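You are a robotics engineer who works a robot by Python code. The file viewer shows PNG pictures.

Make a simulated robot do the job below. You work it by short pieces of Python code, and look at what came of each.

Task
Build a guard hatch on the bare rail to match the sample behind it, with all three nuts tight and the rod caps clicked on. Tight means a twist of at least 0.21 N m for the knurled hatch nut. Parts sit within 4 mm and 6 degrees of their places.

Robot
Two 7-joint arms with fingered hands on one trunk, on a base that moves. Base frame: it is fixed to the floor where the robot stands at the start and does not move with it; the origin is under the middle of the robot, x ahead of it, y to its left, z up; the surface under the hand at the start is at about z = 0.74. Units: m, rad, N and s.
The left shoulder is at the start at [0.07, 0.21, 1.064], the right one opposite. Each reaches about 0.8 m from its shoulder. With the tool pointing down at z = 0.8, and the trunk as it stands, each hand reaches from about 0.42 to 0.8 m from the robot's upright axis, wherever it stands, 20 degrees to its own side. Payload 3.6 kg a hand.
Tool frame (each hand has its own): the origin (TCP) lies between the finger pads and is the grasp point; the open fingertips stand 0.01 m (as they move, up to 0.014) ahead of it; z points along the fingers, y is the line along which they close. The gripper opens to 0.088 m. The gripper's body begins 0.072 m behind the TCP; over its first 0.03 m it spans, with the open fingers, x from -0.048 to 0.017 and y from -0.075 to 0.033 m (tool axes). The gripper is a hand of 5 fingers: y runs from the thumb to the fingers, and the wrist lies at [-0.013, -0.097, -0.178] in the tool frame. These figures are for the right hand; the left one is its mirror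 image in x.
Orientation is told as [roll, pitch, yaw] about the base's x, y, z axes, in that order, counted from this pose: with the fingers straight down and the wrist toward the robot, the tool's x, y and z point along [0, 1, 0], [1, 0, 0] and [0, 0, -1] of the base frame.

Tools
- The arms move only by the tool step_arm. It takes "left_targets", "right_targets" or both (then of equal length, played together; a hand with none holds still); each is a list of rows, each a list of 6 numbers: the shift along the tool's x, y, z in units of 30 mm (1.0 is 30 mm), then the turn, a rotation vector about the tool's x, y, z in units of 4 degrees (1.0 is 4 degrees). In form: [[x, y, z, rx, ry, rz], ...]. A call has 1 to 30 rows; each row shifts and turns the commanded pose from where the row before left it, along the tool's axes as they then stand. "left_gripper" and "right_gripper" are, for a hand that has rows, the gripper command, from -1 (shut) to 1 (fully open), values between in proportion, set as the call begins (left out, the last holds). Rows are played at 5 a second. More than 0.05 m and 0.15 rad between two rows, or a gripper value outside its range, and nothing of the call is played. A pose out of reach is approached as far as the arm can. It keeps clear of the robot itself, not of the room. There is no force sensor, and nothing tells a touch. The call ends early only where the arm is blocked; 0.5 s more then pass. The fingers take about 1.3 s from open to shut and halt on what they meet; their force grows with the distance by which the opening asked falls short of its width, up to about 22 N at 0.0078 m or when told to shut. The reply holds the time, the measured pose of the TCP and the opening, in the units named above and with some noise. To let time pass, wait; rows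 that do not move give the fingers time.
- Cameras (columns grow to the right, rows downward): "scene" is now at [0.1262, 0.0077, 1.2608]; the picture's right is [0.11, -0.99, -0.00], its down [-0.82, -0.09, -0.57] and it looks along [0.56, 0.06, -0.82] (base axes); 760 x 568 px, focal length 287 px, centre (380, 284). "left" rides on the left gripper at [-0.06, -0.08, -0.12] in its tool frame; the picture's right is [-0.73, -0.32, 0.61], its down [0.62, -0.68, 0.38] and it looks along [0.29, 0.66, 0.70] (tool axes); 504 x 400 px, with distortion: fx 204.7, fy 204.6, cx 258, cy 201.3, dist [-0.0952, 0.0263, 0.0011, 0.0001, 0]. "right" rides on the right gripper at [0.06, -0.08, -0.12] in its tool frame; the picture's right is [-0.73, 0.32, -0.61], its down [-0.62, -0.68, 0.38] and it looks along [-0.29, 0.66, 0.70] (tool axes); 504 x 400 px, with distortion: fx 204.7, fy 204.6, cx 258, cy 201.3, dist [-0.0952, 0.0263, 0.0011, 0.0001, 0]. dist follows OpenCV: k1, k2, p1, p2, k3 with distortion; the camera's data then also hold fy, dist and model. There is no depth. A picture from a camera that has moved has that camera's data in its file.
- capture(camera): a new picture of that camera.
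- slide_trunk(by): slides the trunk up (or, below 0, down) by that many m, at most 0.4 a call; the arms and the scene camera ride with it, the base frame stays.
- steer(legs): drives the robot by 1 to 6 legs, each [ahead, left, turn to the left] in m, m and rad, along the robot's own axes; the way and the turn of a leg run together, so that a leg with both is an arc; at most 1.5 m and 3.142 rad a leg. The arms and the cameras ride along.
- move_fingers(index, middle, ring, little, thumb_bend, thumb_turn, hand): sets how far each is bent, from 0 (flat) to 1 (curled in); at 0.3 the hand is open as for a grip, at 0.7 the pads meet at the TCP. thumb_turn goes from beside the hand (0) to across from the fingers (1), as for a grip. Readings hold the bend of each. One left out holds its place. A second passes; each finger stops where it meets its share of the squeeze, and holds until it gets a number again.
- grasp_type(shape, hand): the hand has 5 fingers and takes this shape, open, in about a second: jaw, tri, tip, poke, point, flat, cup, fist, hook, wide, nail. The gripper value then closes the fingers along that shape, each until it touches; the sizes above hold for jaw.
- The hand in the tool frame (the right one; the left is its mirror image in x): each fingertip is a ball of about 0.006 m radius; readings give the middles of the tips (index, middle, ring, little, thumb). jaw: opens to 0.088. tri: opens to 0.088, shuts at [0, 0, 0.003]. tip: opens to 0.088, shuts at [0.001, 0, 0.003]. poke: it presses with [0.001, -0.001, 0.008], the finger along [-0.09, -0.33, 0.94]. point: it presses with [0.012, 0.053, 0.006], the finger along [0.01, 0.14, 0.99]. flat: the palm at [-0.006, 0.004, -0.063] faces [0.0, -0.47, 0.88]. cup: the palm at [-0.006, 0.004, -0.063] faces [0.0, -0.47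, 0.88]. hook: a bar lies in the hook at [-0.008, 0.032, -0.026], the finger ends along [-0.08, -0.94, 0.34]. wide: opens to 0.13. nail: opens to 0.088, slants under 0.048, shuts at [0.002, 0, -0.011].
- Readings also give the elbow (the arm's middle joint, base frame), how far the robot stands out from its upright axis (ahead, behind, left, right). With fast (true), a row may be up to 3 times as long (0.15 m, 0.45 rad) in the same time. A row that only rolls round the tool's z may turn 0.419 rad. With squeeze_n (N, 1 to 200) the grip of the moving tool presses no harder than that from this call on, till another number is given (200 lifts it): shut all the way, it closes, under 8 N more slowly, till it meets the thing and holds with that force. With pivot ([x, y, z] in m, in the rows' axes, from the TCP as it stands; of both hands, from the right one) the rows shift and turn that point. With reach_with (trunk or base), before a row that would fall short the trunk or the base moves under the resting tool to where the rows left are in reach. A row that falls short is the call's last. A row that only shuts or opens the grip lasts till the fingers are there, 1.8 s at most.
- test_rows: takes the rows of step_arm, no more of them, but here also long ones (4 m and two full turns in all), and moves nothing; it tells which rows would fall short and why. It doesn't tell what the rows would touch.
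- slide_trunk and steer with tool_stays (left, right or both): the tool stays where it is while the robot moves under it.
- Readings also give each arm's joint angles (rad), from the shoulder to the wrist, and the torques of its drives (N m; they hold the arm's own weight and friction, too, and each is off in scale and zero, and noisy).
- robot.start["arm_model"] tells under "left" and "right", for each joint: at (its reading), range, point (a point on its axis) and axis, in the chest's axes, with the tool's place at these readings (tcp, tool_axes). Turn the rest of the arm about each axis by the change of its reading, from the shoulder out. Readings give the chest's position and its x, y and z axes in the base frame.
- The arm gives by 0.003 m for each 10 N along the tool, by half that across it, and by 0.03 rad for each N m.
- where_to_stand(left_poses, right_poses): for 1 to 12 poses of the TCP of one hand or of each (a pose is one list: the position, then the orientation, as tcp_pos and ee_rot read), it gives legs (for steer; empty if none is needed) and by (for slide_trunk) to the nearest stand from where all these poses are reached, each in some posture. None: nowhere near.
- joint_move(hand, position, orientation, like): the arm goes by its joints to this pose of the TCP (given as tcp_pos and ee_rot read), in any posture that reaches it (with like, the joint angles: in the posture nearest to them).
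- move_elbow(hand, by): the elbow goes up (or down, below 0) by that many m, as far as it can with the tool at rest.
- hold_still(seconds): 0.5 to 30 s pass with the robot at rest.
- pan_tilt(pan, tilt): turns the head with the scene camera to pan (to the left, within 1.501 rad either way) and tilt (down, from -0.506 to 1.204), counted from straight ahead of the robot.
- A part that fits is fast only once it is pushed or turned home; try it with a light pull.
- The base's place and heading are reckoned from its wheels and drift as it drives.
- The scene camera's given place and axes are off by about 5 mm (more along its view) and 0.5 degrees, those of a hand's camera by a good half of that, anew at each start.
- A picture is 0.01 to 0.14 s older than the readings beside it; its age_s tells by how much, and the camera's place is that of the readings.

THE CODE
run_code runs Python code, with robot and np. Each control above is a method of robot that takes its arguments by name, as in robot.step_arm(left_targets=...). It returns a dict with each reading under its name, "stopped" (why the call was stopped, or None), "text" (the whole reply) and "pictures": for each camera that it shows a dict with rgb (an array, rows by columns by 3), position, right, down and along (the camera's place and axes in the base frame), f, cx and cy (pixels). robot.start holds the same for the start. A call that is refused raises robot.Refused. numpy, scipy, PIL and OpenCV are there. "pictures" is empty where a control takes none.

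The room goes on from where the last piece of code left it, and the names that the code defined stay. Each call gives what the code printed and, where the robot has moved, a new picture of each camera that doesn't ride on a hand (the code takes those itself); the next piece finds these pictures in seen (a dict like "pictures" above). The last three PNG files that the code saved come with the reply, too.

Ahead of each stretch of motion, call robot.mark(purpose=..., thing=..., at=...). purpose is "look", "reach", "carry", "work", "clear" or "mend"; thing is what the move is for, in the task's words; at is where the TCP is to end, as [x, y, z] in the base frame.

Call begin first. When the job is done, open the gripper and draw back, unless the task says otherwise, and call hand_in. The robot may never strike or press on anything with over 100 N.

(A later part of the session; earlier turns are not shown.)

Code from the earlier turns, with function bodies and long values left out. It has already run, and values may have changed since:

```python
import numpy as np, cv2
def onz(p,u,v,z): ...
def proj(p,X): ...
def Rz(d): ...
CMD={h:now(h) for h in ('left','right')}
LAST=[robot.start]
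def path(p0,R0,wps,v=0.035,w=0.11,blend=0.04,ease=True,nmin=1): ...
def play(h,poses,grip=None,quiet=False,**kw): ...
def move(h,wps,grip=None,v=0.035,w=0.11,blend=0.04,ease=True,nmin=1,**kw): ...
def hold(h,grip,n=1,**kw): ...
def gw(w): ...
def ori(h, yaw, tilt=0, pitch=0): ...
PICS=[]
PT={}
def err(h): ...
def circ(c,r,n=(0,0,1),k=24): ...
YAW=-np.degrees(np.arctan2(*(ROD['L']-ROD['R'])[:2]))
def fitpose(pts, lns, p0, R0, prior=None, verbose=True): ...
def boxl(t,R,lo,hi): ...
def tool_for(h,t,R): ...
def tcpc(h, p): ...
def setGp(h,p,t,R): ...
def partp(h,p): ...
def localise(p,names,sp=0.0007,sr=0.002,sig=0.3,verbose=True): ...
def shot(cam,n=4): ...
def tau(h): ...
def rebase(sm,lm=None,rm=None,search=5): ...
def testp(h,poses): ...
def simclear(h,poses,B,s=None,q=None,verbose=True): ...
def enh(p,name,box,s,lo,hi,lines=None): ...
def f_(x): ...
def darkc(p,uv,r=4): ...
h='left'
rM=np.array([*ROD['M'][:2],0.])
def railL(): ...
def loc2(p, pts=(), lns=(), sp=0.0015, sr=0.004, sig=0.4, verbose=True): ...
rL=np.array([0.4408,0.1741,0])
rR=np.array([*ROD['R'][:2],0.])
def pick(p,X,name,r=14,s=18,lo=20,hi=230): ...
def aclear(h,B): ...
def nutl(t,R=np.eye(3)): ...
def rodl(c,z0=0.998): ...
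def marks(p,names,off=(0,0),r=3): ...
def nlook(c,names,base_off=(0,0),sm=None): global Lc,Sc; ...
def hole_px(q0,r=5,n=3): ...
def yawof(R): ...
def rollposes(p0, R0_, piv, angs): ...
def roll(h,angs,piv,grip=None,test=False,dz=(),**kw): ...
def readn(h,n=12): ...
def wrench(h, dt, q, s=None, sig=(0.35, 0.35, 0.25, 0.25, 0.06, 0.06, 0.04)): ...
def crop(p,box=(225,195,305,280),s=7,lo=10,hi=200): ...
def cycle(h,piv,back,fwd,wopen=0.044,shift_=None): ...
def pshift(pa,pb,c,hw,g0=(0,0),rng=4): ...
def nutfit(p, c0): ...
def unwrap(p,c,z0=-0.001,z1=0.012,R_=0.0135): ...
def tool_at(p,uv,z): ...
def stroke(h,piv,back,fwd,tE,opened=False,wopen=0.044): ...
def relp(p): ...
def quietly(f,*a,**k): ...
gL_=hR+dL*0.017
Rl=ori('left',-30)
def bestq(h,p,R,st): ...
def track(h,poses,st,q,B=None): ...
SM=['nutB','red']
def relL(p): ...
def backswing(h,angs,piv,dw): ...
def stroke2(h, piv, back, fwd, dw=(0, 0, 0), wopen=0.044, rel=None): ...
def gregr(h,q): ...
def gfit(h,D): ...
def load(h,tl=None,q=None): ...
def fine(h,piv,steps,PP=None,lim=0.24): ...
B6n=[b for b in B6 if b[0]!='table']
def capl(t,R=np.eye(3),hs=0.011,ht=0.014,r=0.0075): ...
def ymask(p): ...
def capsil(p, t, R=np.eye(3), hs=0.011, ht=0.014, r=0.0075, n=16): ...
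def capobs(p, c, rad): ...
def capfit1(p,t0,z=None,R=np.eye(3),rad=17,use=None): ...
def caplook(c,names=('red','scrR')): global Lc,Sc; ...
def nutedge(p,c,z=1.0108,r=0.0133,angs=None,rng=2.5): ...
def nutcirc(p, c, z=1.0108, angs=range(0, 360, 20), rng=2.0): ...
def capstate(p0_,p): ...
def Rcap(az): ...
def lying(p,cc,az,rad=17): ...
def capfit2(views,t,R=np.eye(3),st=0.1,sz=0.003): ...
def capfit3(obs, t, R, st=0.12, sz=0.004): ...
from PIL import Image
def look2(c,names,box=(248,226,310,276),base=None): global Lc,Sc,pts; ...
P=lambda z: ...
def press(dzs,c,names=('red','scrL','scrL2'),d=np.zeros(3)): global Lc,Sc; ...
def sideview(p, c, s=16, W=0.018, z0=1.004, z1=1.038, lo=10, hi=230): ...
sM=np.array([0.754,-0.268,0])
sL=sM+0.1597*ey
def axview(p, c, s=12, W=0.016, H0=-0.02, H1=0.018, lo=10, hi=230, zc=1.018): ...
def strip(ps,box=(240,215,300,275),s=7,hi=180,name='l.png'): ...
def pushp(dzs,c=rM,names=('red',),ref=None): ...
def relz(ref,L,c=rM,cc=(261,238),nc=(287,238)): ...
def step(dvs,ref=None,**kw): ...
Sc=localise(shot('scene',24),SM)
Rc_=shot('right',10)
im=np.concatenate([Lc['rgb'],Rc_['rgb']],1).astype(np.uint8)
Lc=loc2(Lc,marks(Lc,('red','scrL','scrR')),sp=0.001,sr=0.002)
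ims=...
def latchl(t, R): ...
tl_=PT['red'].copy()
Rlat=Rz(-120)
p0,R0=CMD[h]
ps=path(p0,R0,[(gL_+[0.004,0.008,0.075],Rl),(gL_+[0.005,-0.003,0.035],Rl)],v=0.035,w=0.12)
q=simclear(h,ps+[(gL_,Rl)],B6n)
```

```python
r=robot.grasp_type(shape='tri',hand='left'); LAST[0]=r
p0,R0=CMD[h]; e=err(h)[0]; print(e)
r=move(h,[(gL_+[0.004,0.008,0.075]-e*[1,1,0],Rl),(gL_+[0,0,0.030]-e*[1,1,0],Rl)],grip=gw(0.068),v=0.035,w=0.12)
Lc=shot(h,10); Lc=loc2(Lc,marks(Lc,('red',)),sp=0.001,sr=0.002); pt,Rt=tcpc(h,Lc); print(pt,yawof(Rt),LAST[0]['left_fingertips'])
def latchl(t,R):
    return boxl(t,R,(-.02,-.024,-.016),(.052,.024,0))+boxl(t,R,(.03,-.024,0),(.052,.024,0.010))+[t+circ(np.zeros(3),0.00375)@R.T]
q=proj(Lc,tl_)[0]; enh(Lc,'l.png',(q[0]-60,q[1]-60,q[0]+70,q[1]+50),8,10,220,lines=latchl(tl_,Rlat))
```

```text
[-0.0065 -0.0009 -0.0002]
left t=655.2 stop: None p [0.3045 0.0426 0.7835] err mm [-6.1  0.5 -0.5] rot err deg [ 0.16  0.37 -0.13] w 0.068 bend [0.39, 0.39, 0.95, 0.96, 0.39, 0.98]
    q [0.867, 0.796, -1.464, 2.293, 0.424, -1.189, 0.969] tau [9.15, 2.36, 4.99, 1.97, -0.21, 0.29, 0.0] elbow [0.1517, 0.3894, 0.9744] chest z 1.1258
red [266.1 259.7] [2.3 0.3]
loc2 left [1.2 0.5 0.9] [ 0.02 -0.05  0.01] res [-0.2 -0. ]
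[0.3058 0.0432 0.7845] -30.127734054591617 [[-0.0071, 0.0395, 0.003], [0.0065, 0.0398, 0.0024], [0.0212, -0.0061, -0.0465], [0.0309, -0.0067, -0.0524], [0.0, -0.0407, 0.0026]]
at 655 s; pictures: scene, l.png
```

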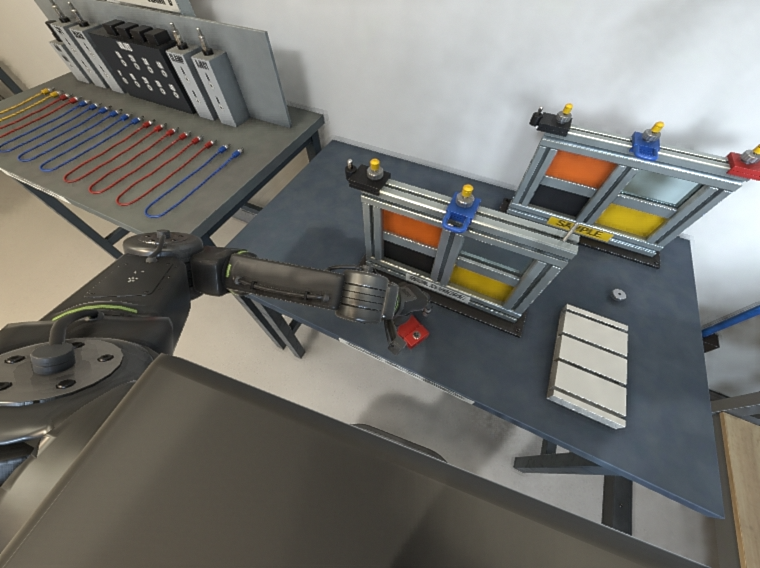

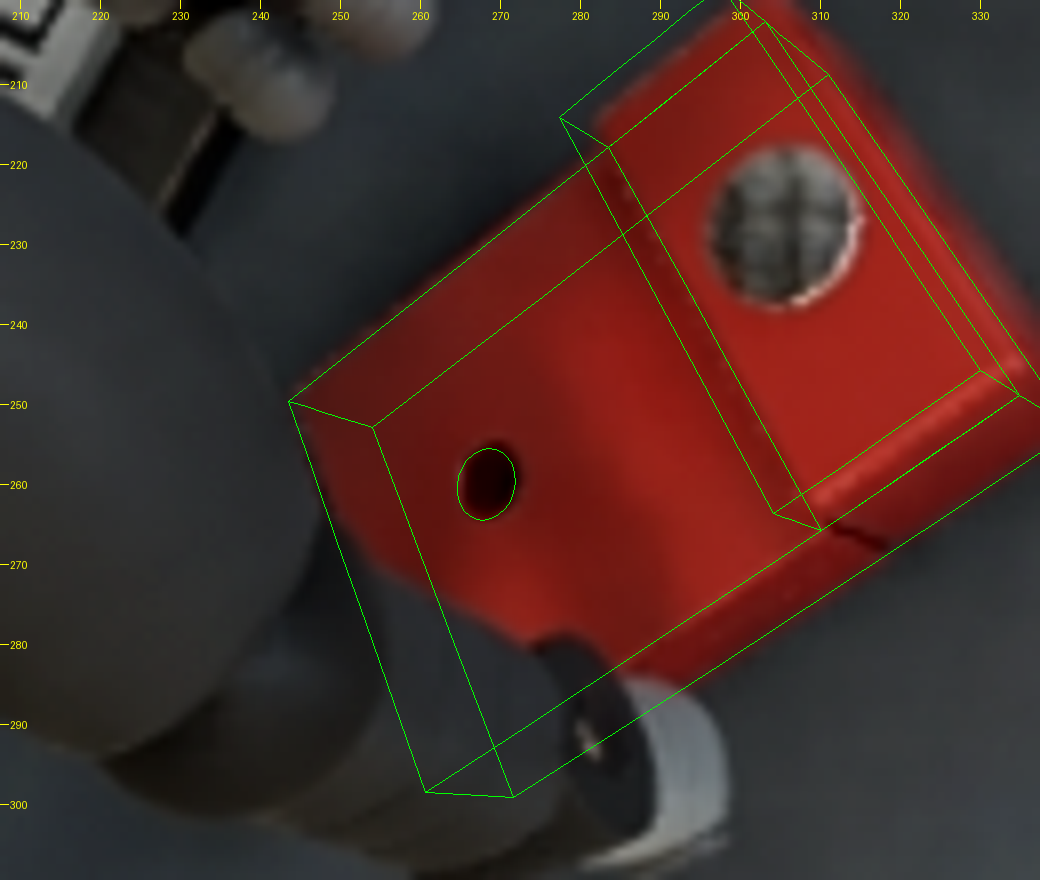

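```python
g=tl_+Rlat@[0.0195,0,0]; g[2]=0.7538
p0,R0=CMD[h]; d=g-pt; print(np.round(d*1000,1))
r=move(h,[(p0+d*[1,1,0.5],R0),(p0+d,R0)],v=0.012,blend=0.006)
r=hold(h,-1,n=1,squeeze_n=12); print(LAST[0]['left_fingertips'])
Lc=shot(h,12); pt,Rt=tcpc(h,Lc); print(pt)
q=proj(Lc,tl_)[0]; enh(Lc,'l.png',(q[0]-50,q[1]-80,q[0]+100,q[1]+50),7,10,200,lines=latchl(tl_,Rlat))
Sc=localise(shot('scene',8),['nutB'])
```

```text
[ -2.9  -4.1 -30.7]
left t=656.5 stop: None p [0.3032 0.0394 0.7527] err mm [-4.4  1.3 -0.6] rot err deg [ 0.2   0.34 -0.12] w 0.068 bend [0.39, 0.39, 0.95, 0.96, 0.39, 0.98]
    q [0.805, 0.771, -1.491, 2.229, 0.342, -1.14, 0.976] tau [8.26, 1.7, 4.31, 2.11, -0.35, 0.35, 0.1] elbow [0.1471, 0.3834, 0.961] chest z 1.1258
left t=658.3 stop: None p [0.3037 0.0396 0.7531] err mm [-4.   1.6 -0.2] rot err deg [ 0.17  0.3  -0.11] w 0.0431 bend [0.51, 0.51, 0.99, 1.0, 0.52, 1.0]
    q [0.826, 0.773, -1.506, 2.232, 0.347, -1.138, 0.988] tau [8.72, 2.11, 4.59, 2.47, -0.27, 0.26, 0.1] elbow [0.1509, 0.3854, 0.9646] chest z 1.1252
[[-0.0072, 0.027, 0.0035], [0.0078, 0.0271, 0.0028], [0.0211, -0.006, -0.051], [0.0304, -0.0071, -0.0563], [-0.0001, -0.03, 0.0015]]
[0.3037 0.0396 0.7531]
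loc scene 1 [-0.  0. -0.] [0.01 0.01 0.01] res [0.]
at 658 s; pictures: scene, l.png
```

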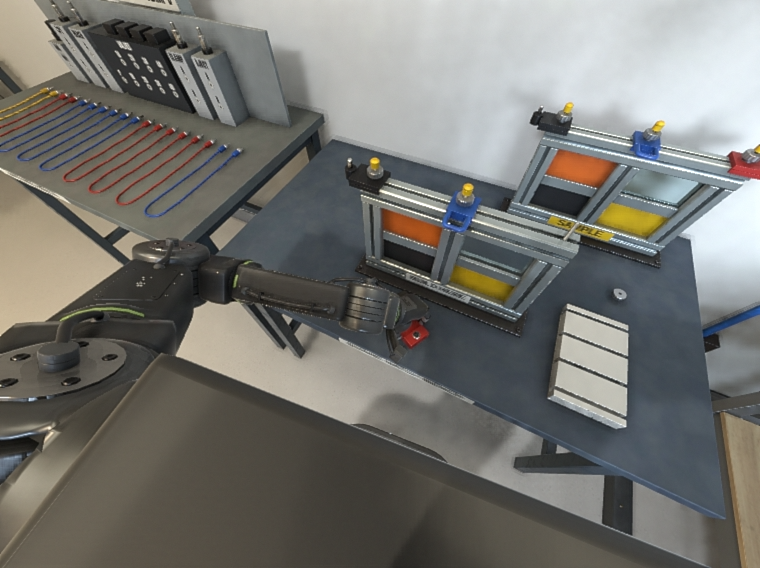

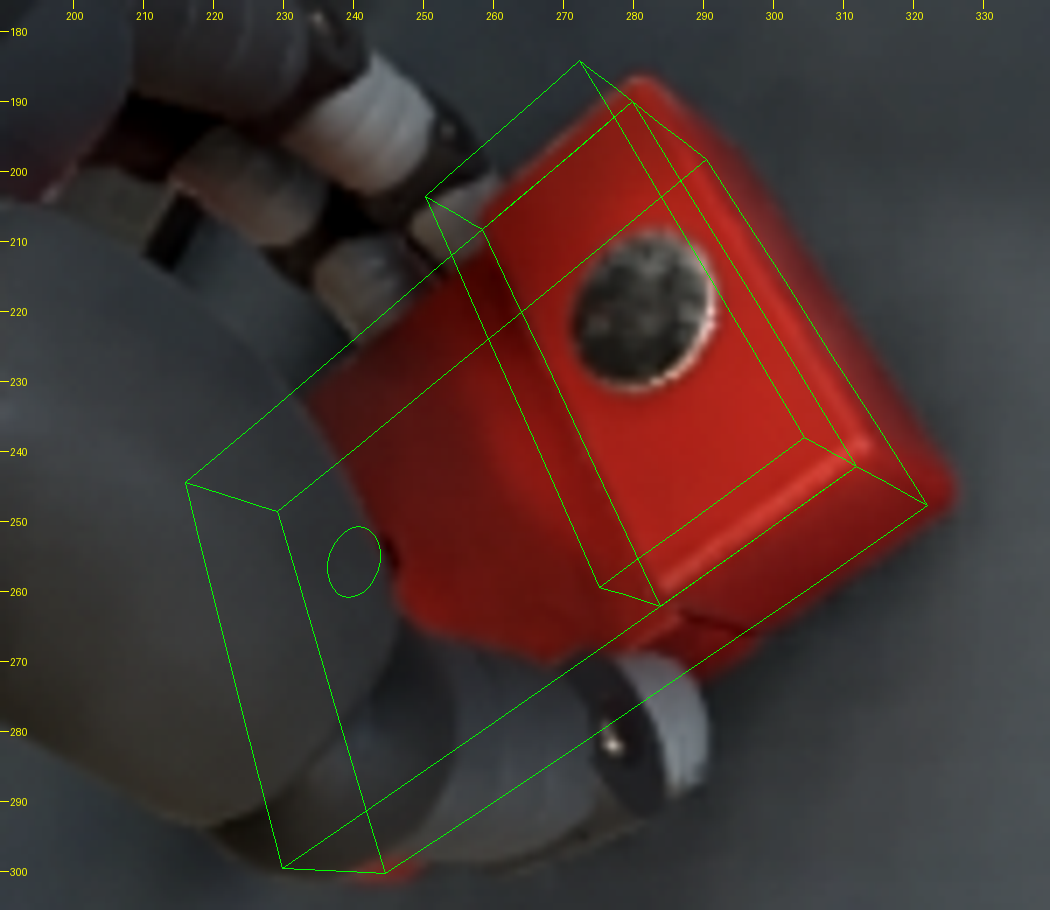

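```python
Lgrip=Lc
Lpre=[p for p in PICS if p['cam']=='left' and abs(p['position'][2]-0.9)<0.012 and abs(p['position'][0]-0.207)<0.01][-1]; print(Lpre['position'])
enh(Lpre,'l.png',(255,188,350,285),11,10,200)
enh(Lgrip,'m.png',(235,180,335,280),10,10,200)
```

```text
[0.2097 0.0291 0.9019]
at 658 s; pictures: l.png, m.png
```

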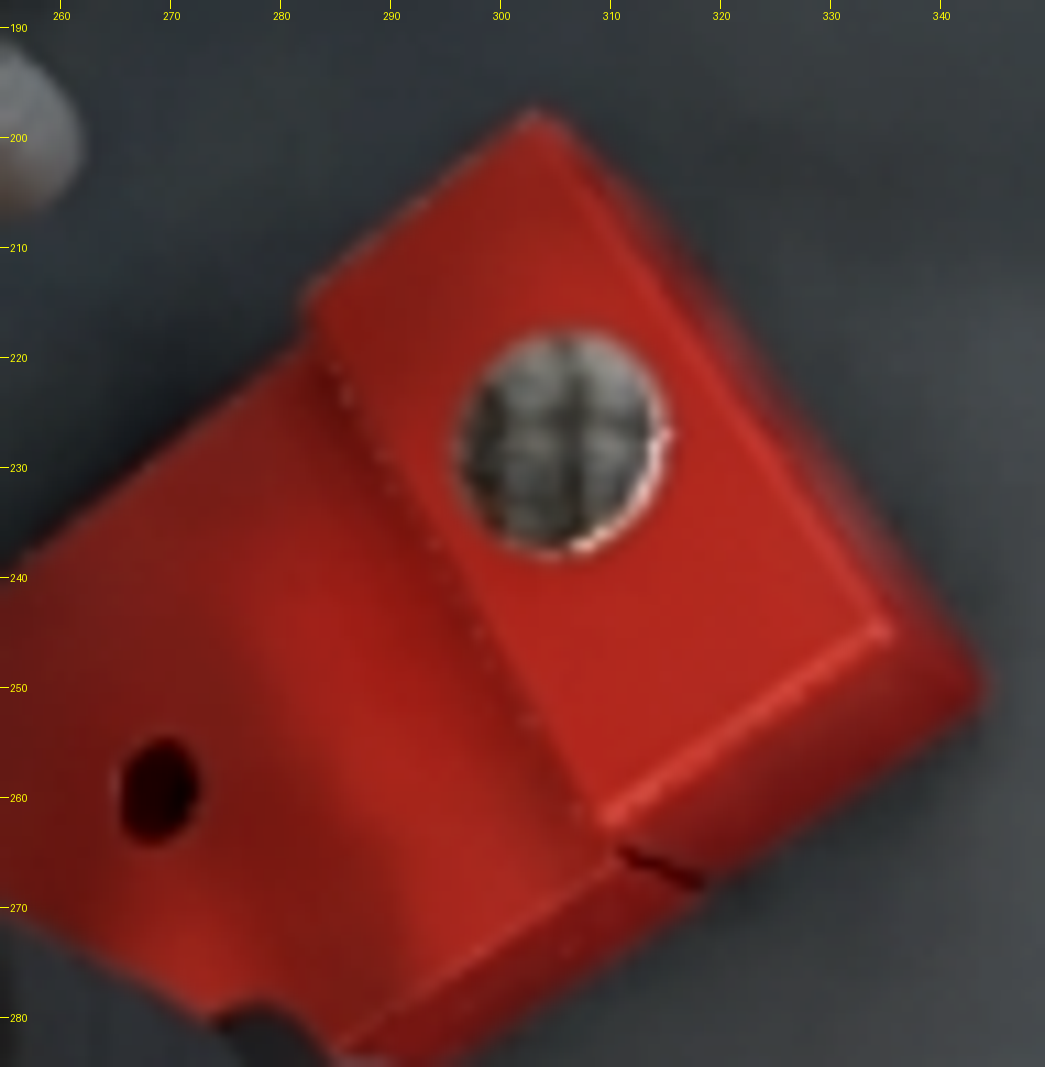

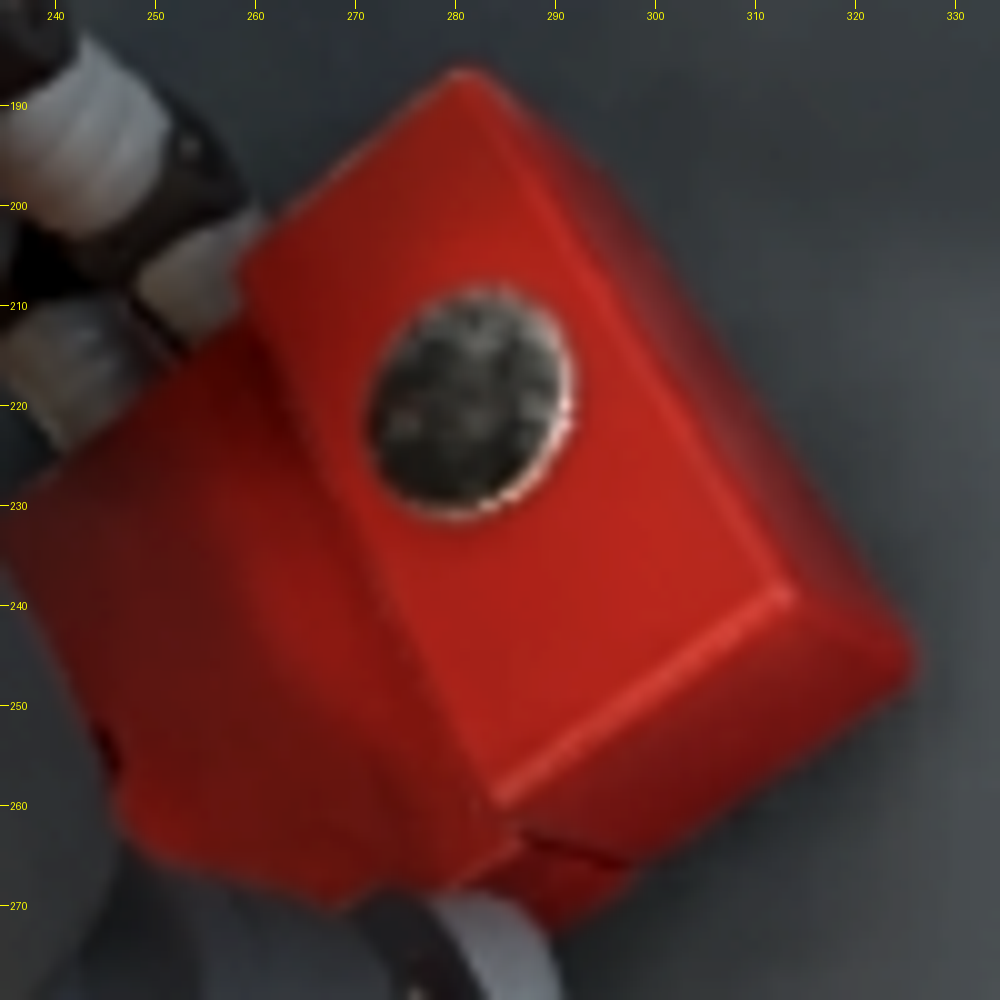

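```python
F0=dict(A=(303.3,197.8),B=(334.8,245.0),C=(343.8,250.0),D=(309.8,262.0),E=(282.3,215.3),disc=(305.3,227.9),st=(311,265),sb=(318.3,268))
F1=dict(A=(281.2,186.6),B=(313.0,239.0),C=(325.7,245.7),D=(284.3,259.5),E=(258.5,206.3),disc=(281.3,219.7),st=(287,263),sb=(297.3,266))
ZF=dict(A=0.004,B=0.004,C=-0.0155,D=0.004,E=0.004,disc=0.005,st=0,sb=-0.016)
LM={}
for k,uv in F0.items():
    X=onz(Lpre,*uv,tl_[2]+ZF[k]); LM[k]=Rlat.T@(X-tl_); print(k,np.round(LM[k]*1000,1))
t,R=fitpose([(Lgrip,LM[k],F1[k]) for k in LM],[],tl_,Rlat,prior=[0.003,0.003,0.001,0.02,0.02,0.05])
pt,Rt=tcpc(h,Lgrip); print(np.round(Rt.T@(t-pt)*1000,1))
```

```text
A [54.8 24.6  4. ]
B [ 54.  -23.1   4. ]
C [ 54.7 -23.  -15.5]
D [ 32.4 -23.    4. ]
E [31.4 24.2  4. ]
disc [42.9  0.7  5. ]
st [ 30.8 -23.8   0. ]
sb [ 30.  -23.4 -16. ]
pose [0.3118 0.0564 0.756 ] rpy [   0.02   -0.03 -120.12] sd [0.4 0.2 0.6] [0.53 0.53 0.32] 
 res [ 0.  -0.4  0.   0.2  0.2 -0.1  0.3 -0.3 -0.3  0.2  0.1  0.2 -0.4 -0.2 -0.1  0.5 -0.1  0.  -0.5 -0.  -0.  -0. ]
[18.5 -1.4 -2.8]
at 658 s; pictures: none, as the robot has not moved
```

```python
setGp(h,Lgrip,t,R)
RT=Rz(YAW-90) if abs(YAW)>0.1 else Rz(np.degrees(YAW)-90)
pT,RTt=tool_for(h,rR+[0,0,1.041],RT); print(pT,yawof(RTt))
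e=np.array([-0.005,0.002,0.0]); pT=pT-e
p0,R0=CMD[h]
wp=[(p0+[0,-0.002,0.04],R0),(np.array([0.315,-0.05,0.87]),ori(h,-26)),(np.array([0.335,-0.115,1.0]),ori(h,-16)),(np.array([0.365,-0.145,1.068]),ori(h,-9)),(pT+[0,0,0.027],RTt),(pT,RTt)]
ps=path(p0,R0,wp,v=0.035,w=0.11,blend=0.025); print(len(ps),testp(h,ps+[(pT-[0,0,0.045],RTt)]))
q=simclear(h,ps+[(pT-[0,0,0.045],RTt)],B6n); print(np.round([p for p,_ in ps],3))
```

```text
[ 0.4278 -0.1638  1.0381] -2.47331142027339
15 every row is in reach
[(0, 0.26, 67, 'palm/postM'), (0, 0.17, 66, 'palm/postM'), (0, 0.07, 62, 'palm/handle'), (0, 0.03, 43, 'palm/handle'), (0, 0.03, 33, 'palm/handle'), (0, 0.03, 33, 'palm/handle'), (0, 0.04, 42, 'palm/top'), (0, 0.07, 49, 'palm/top'), (0, 0.11, 65, 'palm/top'), (0, 0.16, 77, 'palm/rodR'), (0, 0.2, 89, 'palm/rodR'), (0, 0.25, 89, 'palm/rodR'), (0, 0.27, 82, 'palm/rodR'), (0, 0.23, 67, 'palm/rodR'), (0, 0.22, 54, 'palm/rodR'), (0, 0.2, 9, 'palm/rodR')] 
 q [ 2.17 -0.2  -2.06  1.48  1.57 -1.02  1.61]
[[ 0.308  0.037  0.771]
 [ 0.308  0.026  0.802]
 [ 0.311  0.     0.825]
 [ 0.313 -0.026  0.849]
 [ 0.316 -0.05   0.874]
 [ 0.32  -0.067  0.904]
 [ 0.325 -0.082  0.935]
 [ 0.33  -0.098  0.966]
 [ 0.336 -0.113  0.997]
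 [ 0.347 -0.127  1.027]
 [ 0.361 -0.14   1.056]
 [ 0.386 -0.152  1.067]
 [ 0.42  -0.162  1.066]
 [ 0.433 -0.166  1.05 ]
 [ 0.433 -0.166  1.038]]
at 658 s; pictures: scene
```

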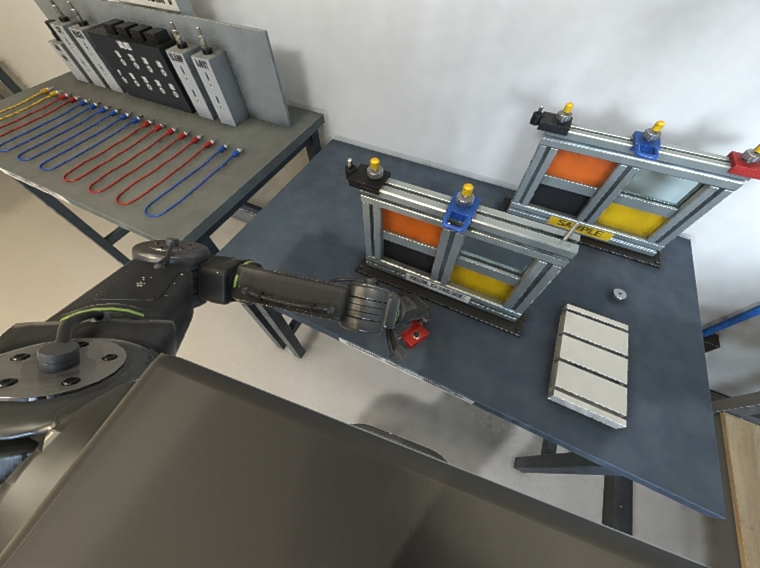

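```python
robot.mark(purpose='carry',thing='red latch onto the right rod',at=[0.428,-0.164,1.038])
ps=path(p0,R0,wp,v=0.03,w=0.11,blend=0.025)
r=play(h,ps); print(LAST[0]['left_fingertips'])
Lc=shot(h,12); Sc=localise(shot('scene',12),['nutB'])
t,R=partp(h,Lc); print('off',np.round((t-rR)*1000,1))
def latchl(t,R):
    return boxl(t,R,(-.02,-.024,-.016),(.031,.024,0))+boxl(t,R,(.031,-.024,-0.016),(.055,.024,0.004))+[t+circ(np.zeros(3),0.00375)@R.T]
Image.fromarray(Lc['rgb'].astype(np.uint8)).resize((1008,800)).save('f.png')
enh(Lc,'l.png',(215,175,345,300),8,10,220,lines=latchl(t,R)+rodl(rR)+railL())
q=proj(Sc,t)[0]; enh(Sc,'s.png',(q[0]-45,q[1]-35,q[0]+55,q[1]+50),10,15,230,lines=latchl(t,R)+rodl(rR))
```

```text
left t=662.7 stop: None p [ 0.4295 -0.1637  1.0373] err mm [-3.3  2.1 -0.8] rot err deg [ 0.04 -0.19 -0.03] w 0.0428 bend [0.51, 0.51, 1.0, 1.0, 0.52, 1.0]
    q [2.054, -0.098, -1.782, 1.487, 1.424, -1.299, 1.529] tau [12.05, 3.89, 5.6, -3.58, -0.34, 0.0, 0.05] elbow [0.2604, 0.1429, 1.2605] chest z 1.125
[[-0.0072, 0.027, 0.0035], [0.0078, 0.0271, 0.0028], [0.0211, -0.0037, -0.0546], [0.03, -0.005, -0.0598], [-0.0001, -0.03, 0.0015]]
loc scene 1 [-0.  0. -0.] [0.01 0.01 0.01] res [0.]
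part [ 0.4288 -0.1451  1.0402] [  0.19   0.05 -92.51]
off [   1.7    0.1 1040.2]
at 663 s; pictures: scene, f.png, l.png, s.png
```

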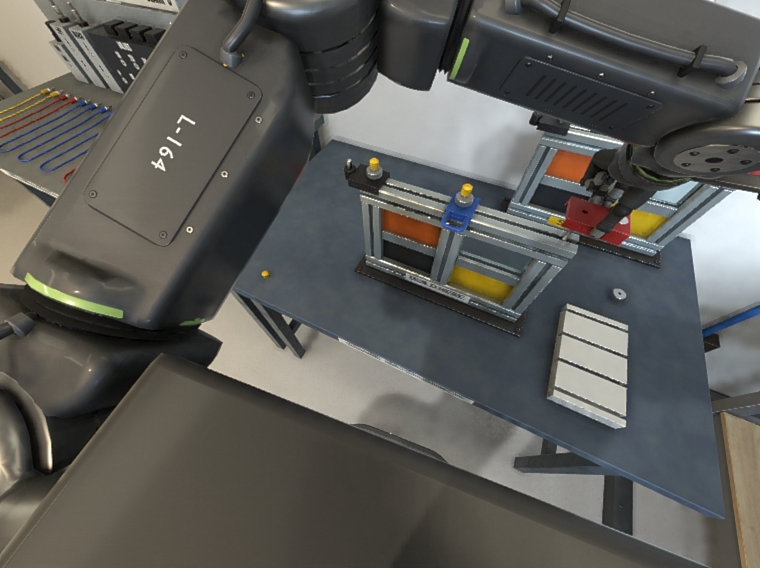

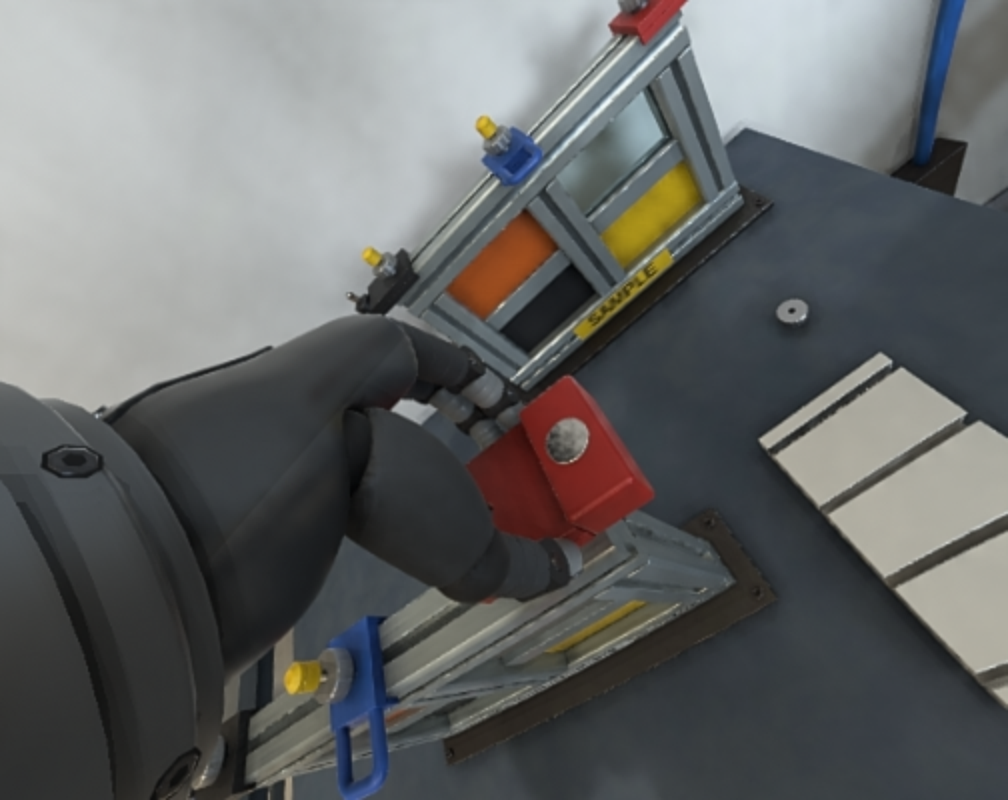

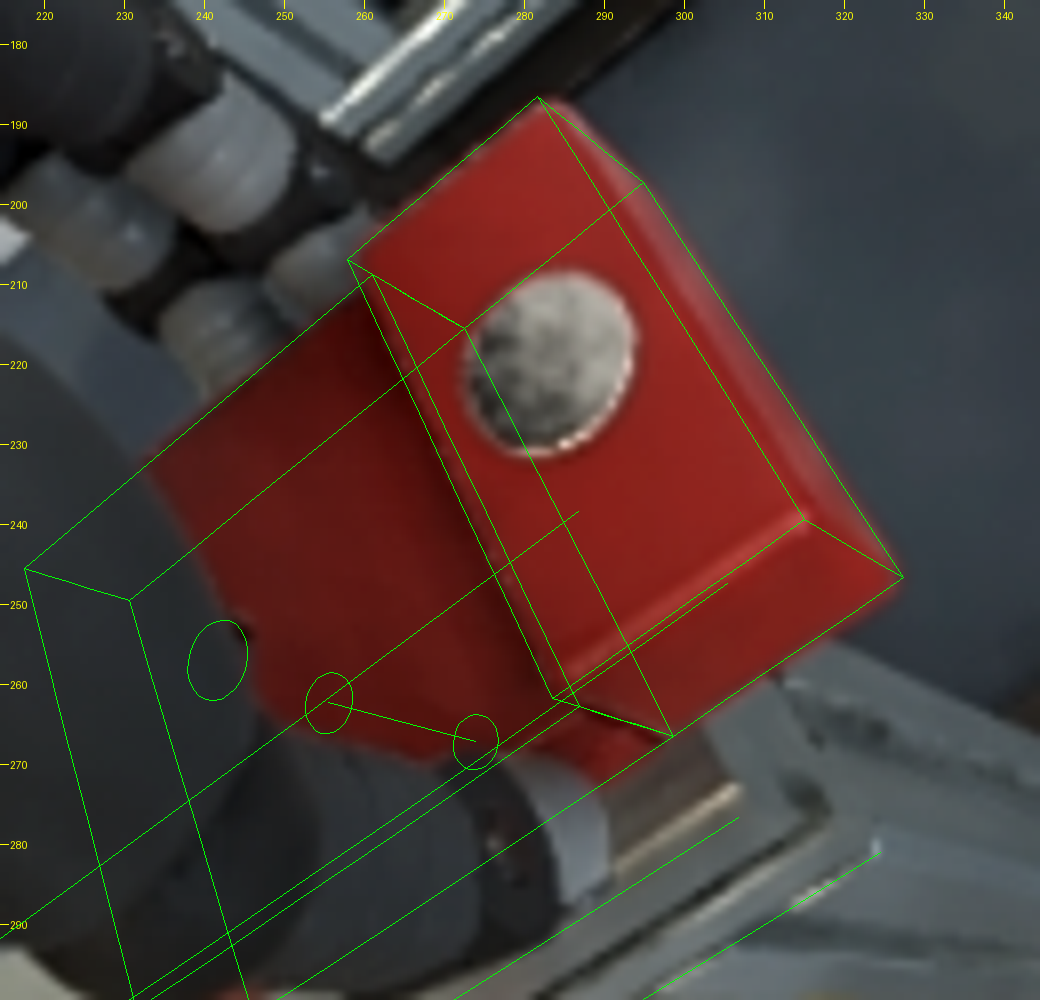

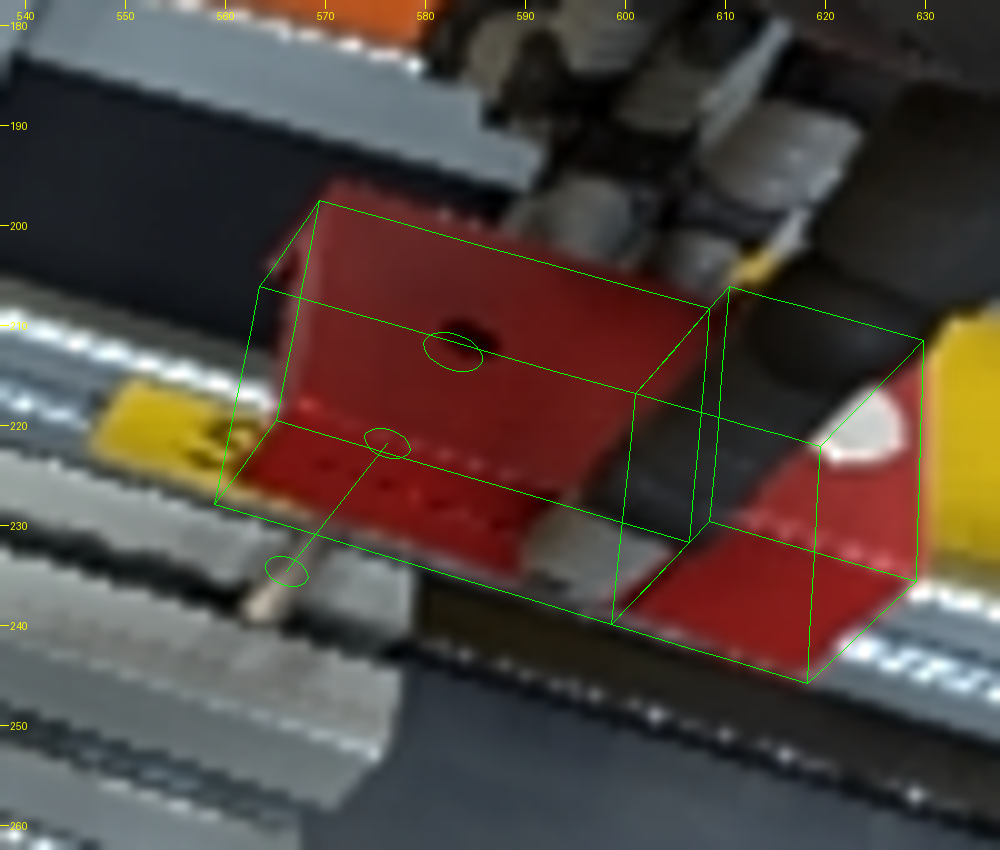

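```python
pts=marks(Lc,('nutB','scrR','scrR2','scrL'))
Lc=loc2(Lc,pts,sp=0.001,sr=0.002)
enh(Lc,'l.png',(235,180,335,280),10,10,200)
enh(Sc,'s.png',(555,188,635,252),13,15,230)
LM_=Lc
Image.fromarray(np.concatenate([axview(Lc,c,s=12,hi=240,W=0.02,H0=-0.03,H1=0.02) for c in (rM,sL,sM)],1)).save('m.png')
for c in (rM,sL,sM):
    v=c+[0,0,1.018]-Lc['position']; print(np.degrees(np.arctan2(-v[2],np.linalg.norm(v[:2]))))
```

```text
nutB [395.  154.7] [0.4 0.3]
scrR [377.6 296.5] [ 0.3 -1.1]
scrR2 [352.8 261. ] [0.8 0.7]
scrL [223.5 377.1] [ 1.8 -1.9]
loc2 left [-0.6  0.1  3.1] [0.12 0.02 0.09] res [ 0.1 -0.1  0.2  0.3 -0.2 -1.1 -0.4  0.6]
29.198915358563724
18.127086411210435
18.925887527793137
at 663 s; pictures: l.png, s.png, m.png
```

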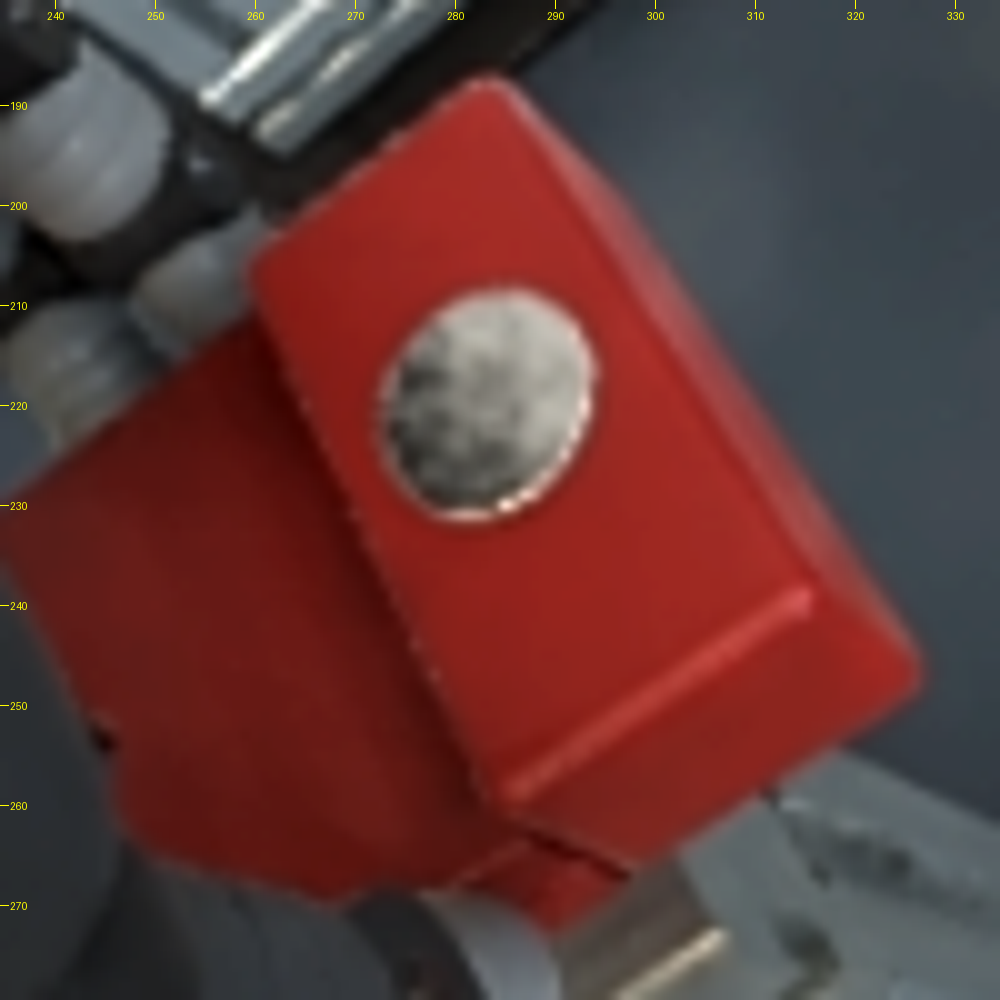

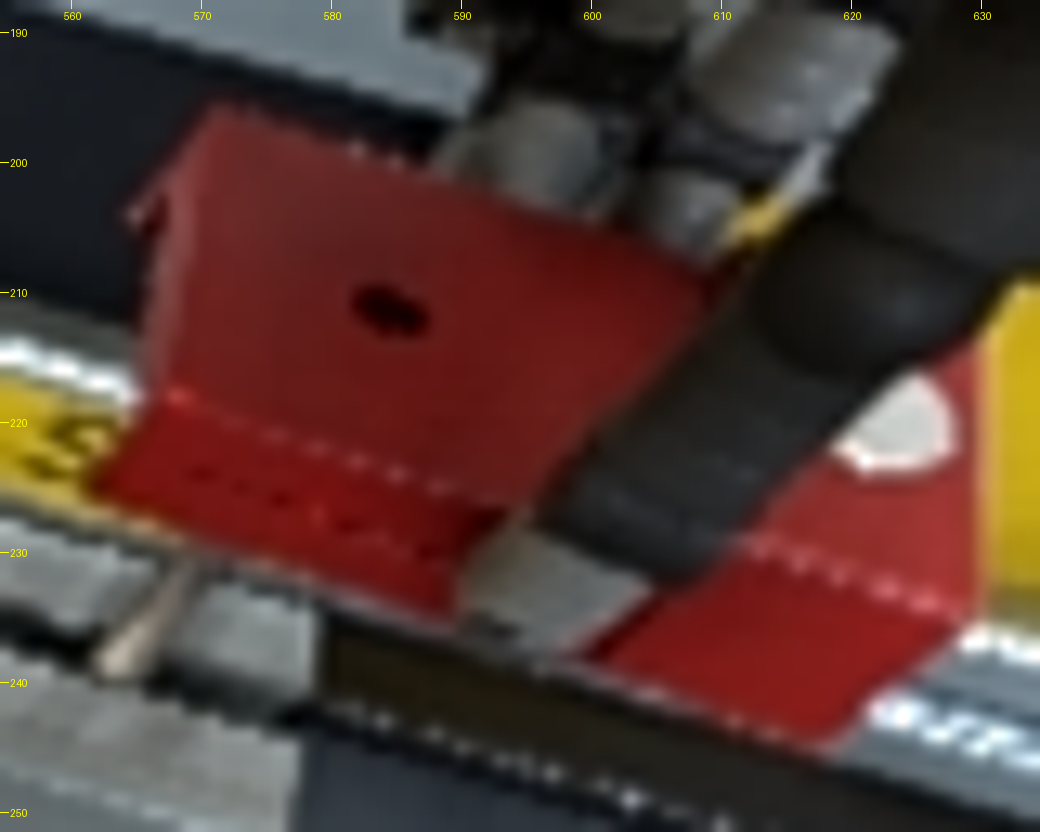

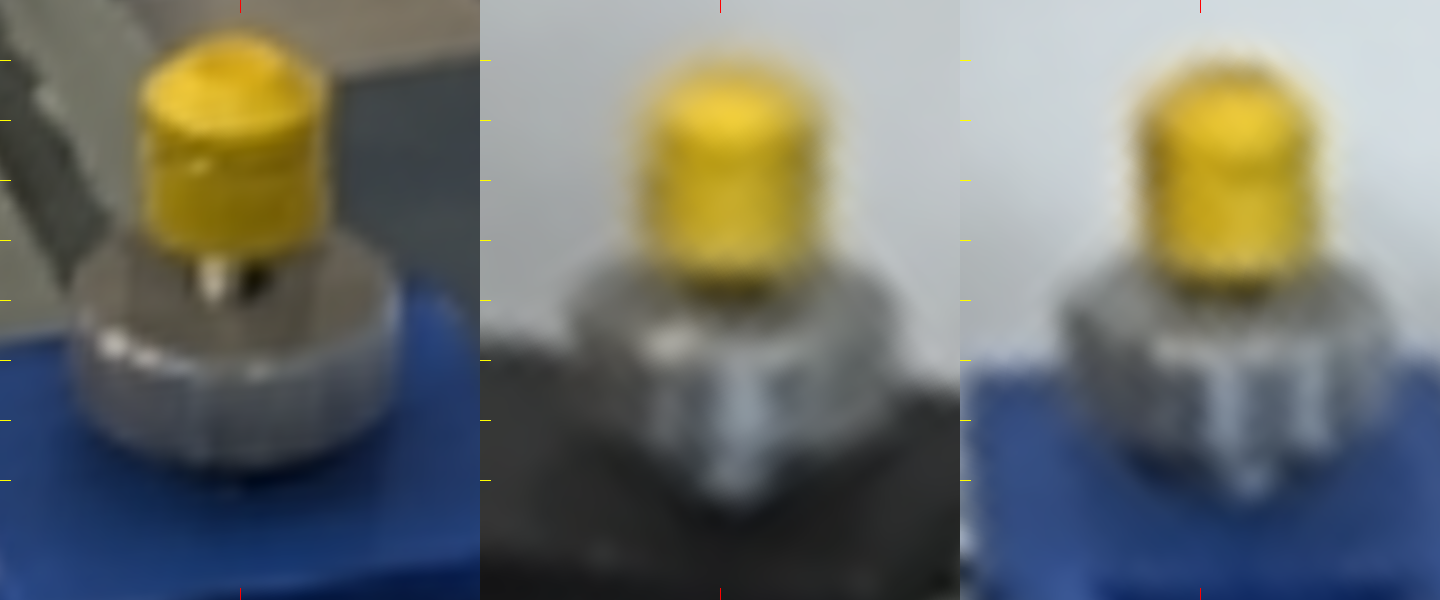

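```python
F2=dict(A=(283.3,187.3),B=(314.7,239.6),C=(326.5,246.5),D=(285.7,259.3),E=(259.5,206.5),disc=(283.1,220.0),st=(287.5,263),sb=(297.3,267))
hs=darkc(Sc,np.array([584.4,211.4]),4); print(hs)
SP=[(Sc,(0,0,0),hs)]*3+[(Sc,(-0.0195,0.0235,0),(571,195.6)),(Sc,(-0.0195,-0.0235,0),(567.6,217.8)),(Sc,(-0.0195,-0.0235,-0.016),(561,225.2)),(Sc,LM['B'],(628.4,234.6)),(Sc,LM['C'],(618,245.5))]
t0,R0_=partp(h,Lc)
t1,R1=fitpose([(Lc,LM[k],F2[k]) for k in LM],[],t0,R0_,prior=[0.001,0.001,0.002,0.05,0.05,0.02]); print('hand only',np.round((t1-rR)*1000,1))
t,R=fitpose([(Lc,LM[k],F2[k]) for k in LM]+SP,[],t0,R0_,prior=[0.003,0.003,0.003,0.05,0.05,0.05]); print('both',np.round((t-rR)*1000,1))
t2,R2=fitpose(SP,[],t1,R1,prior=[0.003,0.003,0.001,0.05,0.05,0.05]); print('scene only',np.round((t2-rR)*1000,1))
enh(Lc,'l.png',(120,225,345,400),5,10,220,lines=latchl(t,R)+rodl(rR)+railL()+nutl(rM+[0,0,1.0112]))
enh(Sc,'s.png',(545,188,635,262),11,15,230,lines=latchl(t,R)+rodl(rR)+railL()+[np.array([rR+[0,0,0.985],rR+[0,0,1.05]])])
```

```text
(np.float64(584.515466718232), np.float64(211.4719157004834))
part [ 0.4281 -0.1446  1.0434] [  0.16   0.17 -92.42]
pose [ 0.4282 -0.1449  1.0435] rpy [ -0.16   2.19 -92.6 ] sd [0.4 0.2 0.7] [0.62 0.52 0.3 ] 
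 res [-0.2 -0.3 -0.   0.   0.   0.2  0.1 -0.2  0.1  0.1 -0.1  0.2  0.  -0.2  0.1  0.   0.  -0.1  0.   0.3  0.  -0.1]
hand only [   1.     0.3 1043.5]
pose [ 0.428  -0.145   1.0438] rpy [ -0.12   2.71 -92.42] sd [0.3 0.1 0.3] [0.37 0.41 0.29] 
 res [-0.1 -0.2  0.2 -0.   0.   0.3  0.3 -0.2  0.   0.2  0.1  0.2  0.1 -0.2  0.   0.1 -0.3 -0.4 -0.3 -0.4 -0.3 -0.4  0.3  0.2 -0.3 -0.5 -0.5  0.5  0.6  0.1  0.1
 -0.8 -0.  -0.   0.1  0.4  0.   0. ]
both [   0.8    0.2 1043.8]
pose [ 0.4282 -0.1454  1.0433] rpy [ -0.27   3.52 -91.99] sd [1.1 0.5 0.8] [0.61 0.97 0.76] 
 res [-0.2 -0.2 -0.2 -0.2 -0.2 -0.2  0.4  0.3  0.2 -0.3 -0.3  0.6  0.5  0.5 -0.2 -0.5  0.  -0.1 -0.1  0.2  0.   0.1]
scene only [   1.    -0.2 1043.3]
at 663 s; pictures: l.png, s.png
```

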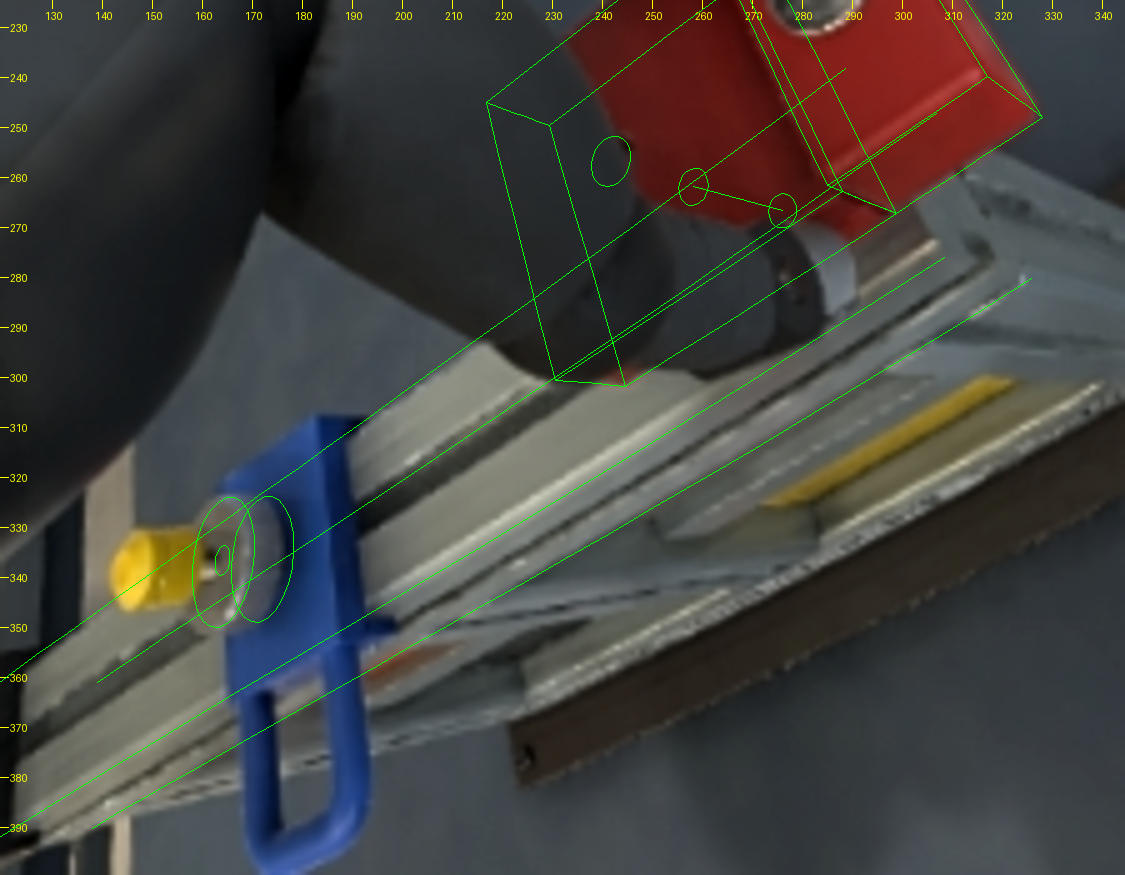

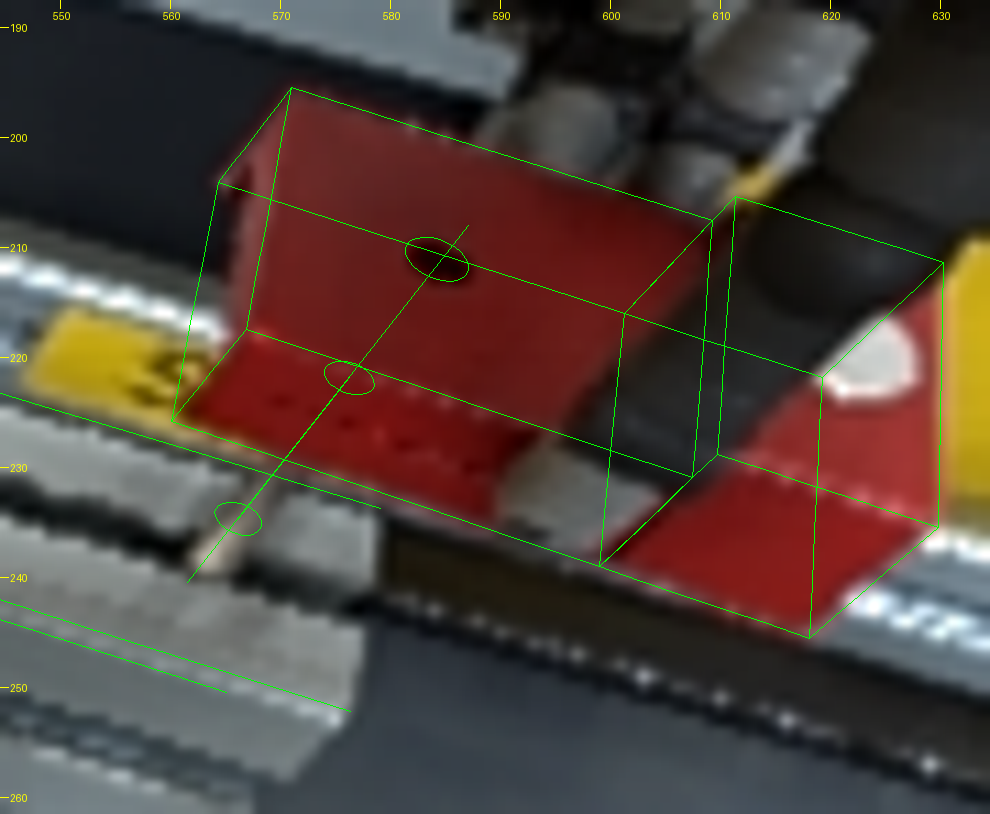

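```python
setGp(h,Lc,t,R)
def latchmove(tt,RR,n=2):
    # moves the commanded pose by what takes the latch from (t,R) to (tt,RR)
    p0,R0=CMD[h]; pt,Rt=tcpc(h,Lc); pn,Rn=tool_for(h,tt,RR)
    return move(h,[(p0+pn-pt,Rn@Rt.T@R0)],nmin=n,ease=False)
r=latchmove(rR+[0,-0.0002,1.0355],RT,3)
def latchlook():
    global Lc,Sc,t,R
    Lc=shot(h,12); Sc=localise(shot('scene',12),['nutB'],verbose=False)
    Lc=loc2(Lc,quietly(marks,Lc,('nutB','scrR','scrR2','scrL')),sp=0.001,sr=0.002)
    t0,R0_=partp(h,Lc); print('by grip',np.round((t0-rR)*1000,1))
    sh={k:pshift(LM_,Lc,F2[k],(5,5),rng=2)[0] for k in ('A','B','C','D','disc')}; print('shift in hand',sh)
    hs=darkc(Sc,proj(Sc,t0)[0],4); print('hole px',np.round(hs,1),np.round(hs-proj(Sc,t0)[0],1))
    t,R=fitpose([(Lc,LM[k],np.array(F2[k])+sh[k]) for k in sh]+[(Sc,(0,0,0),hs)]*3,[],t0,R0_,prior=[0.002,0.002,0.002,0.03,0.03,0.03]); print('fit',np.round((t-rR)*1000,1))
    enh(Lc,'l.png',(215,175,345,300),7,10,220,lines=latchl(t,R)+railL())
    q=proj(Sc,t)[0]; enh(Sc,'s.png',(q[0]-40,q[1]-25,q[0]+50,q[1]+45),11,15,230,lines=latchl(t,R)+[np.array([rR+[0,0,0.985],rR+[0,0,1.05]])])
latchlook(); tl0=tau(h).copy()
```

```text
left t=664.0 stop: None p [ 0.4274 -0.1665  1.0304] err mm [-4.5 -0.1 -0.3] rot err deg [ 0.3  -0.16  0.2 ] w 0.0428 bend [0.51, 0.51, 1.0, 1.0, 0.52, 1.0]
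    q [2.011, -0.072, -1.759, 1.524, 1.372, -1.29, 1.571] tau [12.81, 3.47, 5.52, -3.24, -0.44, 0.06, 0.04] elbow [0.2686, 0.1509, 1.2486] chest z 1.1251
loc2 left [0.2 1.  1. ] [ 0.15 -0.04  0.03] res [ 0.1 -0.1 -0.3  0.2 -0.1 -0.3 -0.1  0.2]
part [ 0.4269 -0.1467  1.0341] [  0.03   0.29 -92.34]
by grip [  -0.2   -1.5 1034.1]
shift in hand {'A': array([0.04, 0.03]), 'B': array([-0.01, -0.04]), 'C': array([0.  , 0.03]), 'D': array([-0.01,  0.02]), 'disc': array([-0.07, -0.01])}
hole px [581.6 216.9] [ 0.1 -0.5]
pose [ 0.427  -0.1467  1.0346] rpy [ -0.06   0.6  -92.43] sd [0.5 0.2 0.4] [0.58 0.65 0.41] 
 res [-0.2 -0.3  0.1 -0.  -0.2  0.4 -0.  -0.3 -0.   0.1  0.   0.2  0.   0.2  0.   0.2  0.   0.   0.1  0.1  0.  -0. ]
fit [  -0.2   -1.5 1034.6]
at 664 s; pictures: scene, l.png, s.png
```

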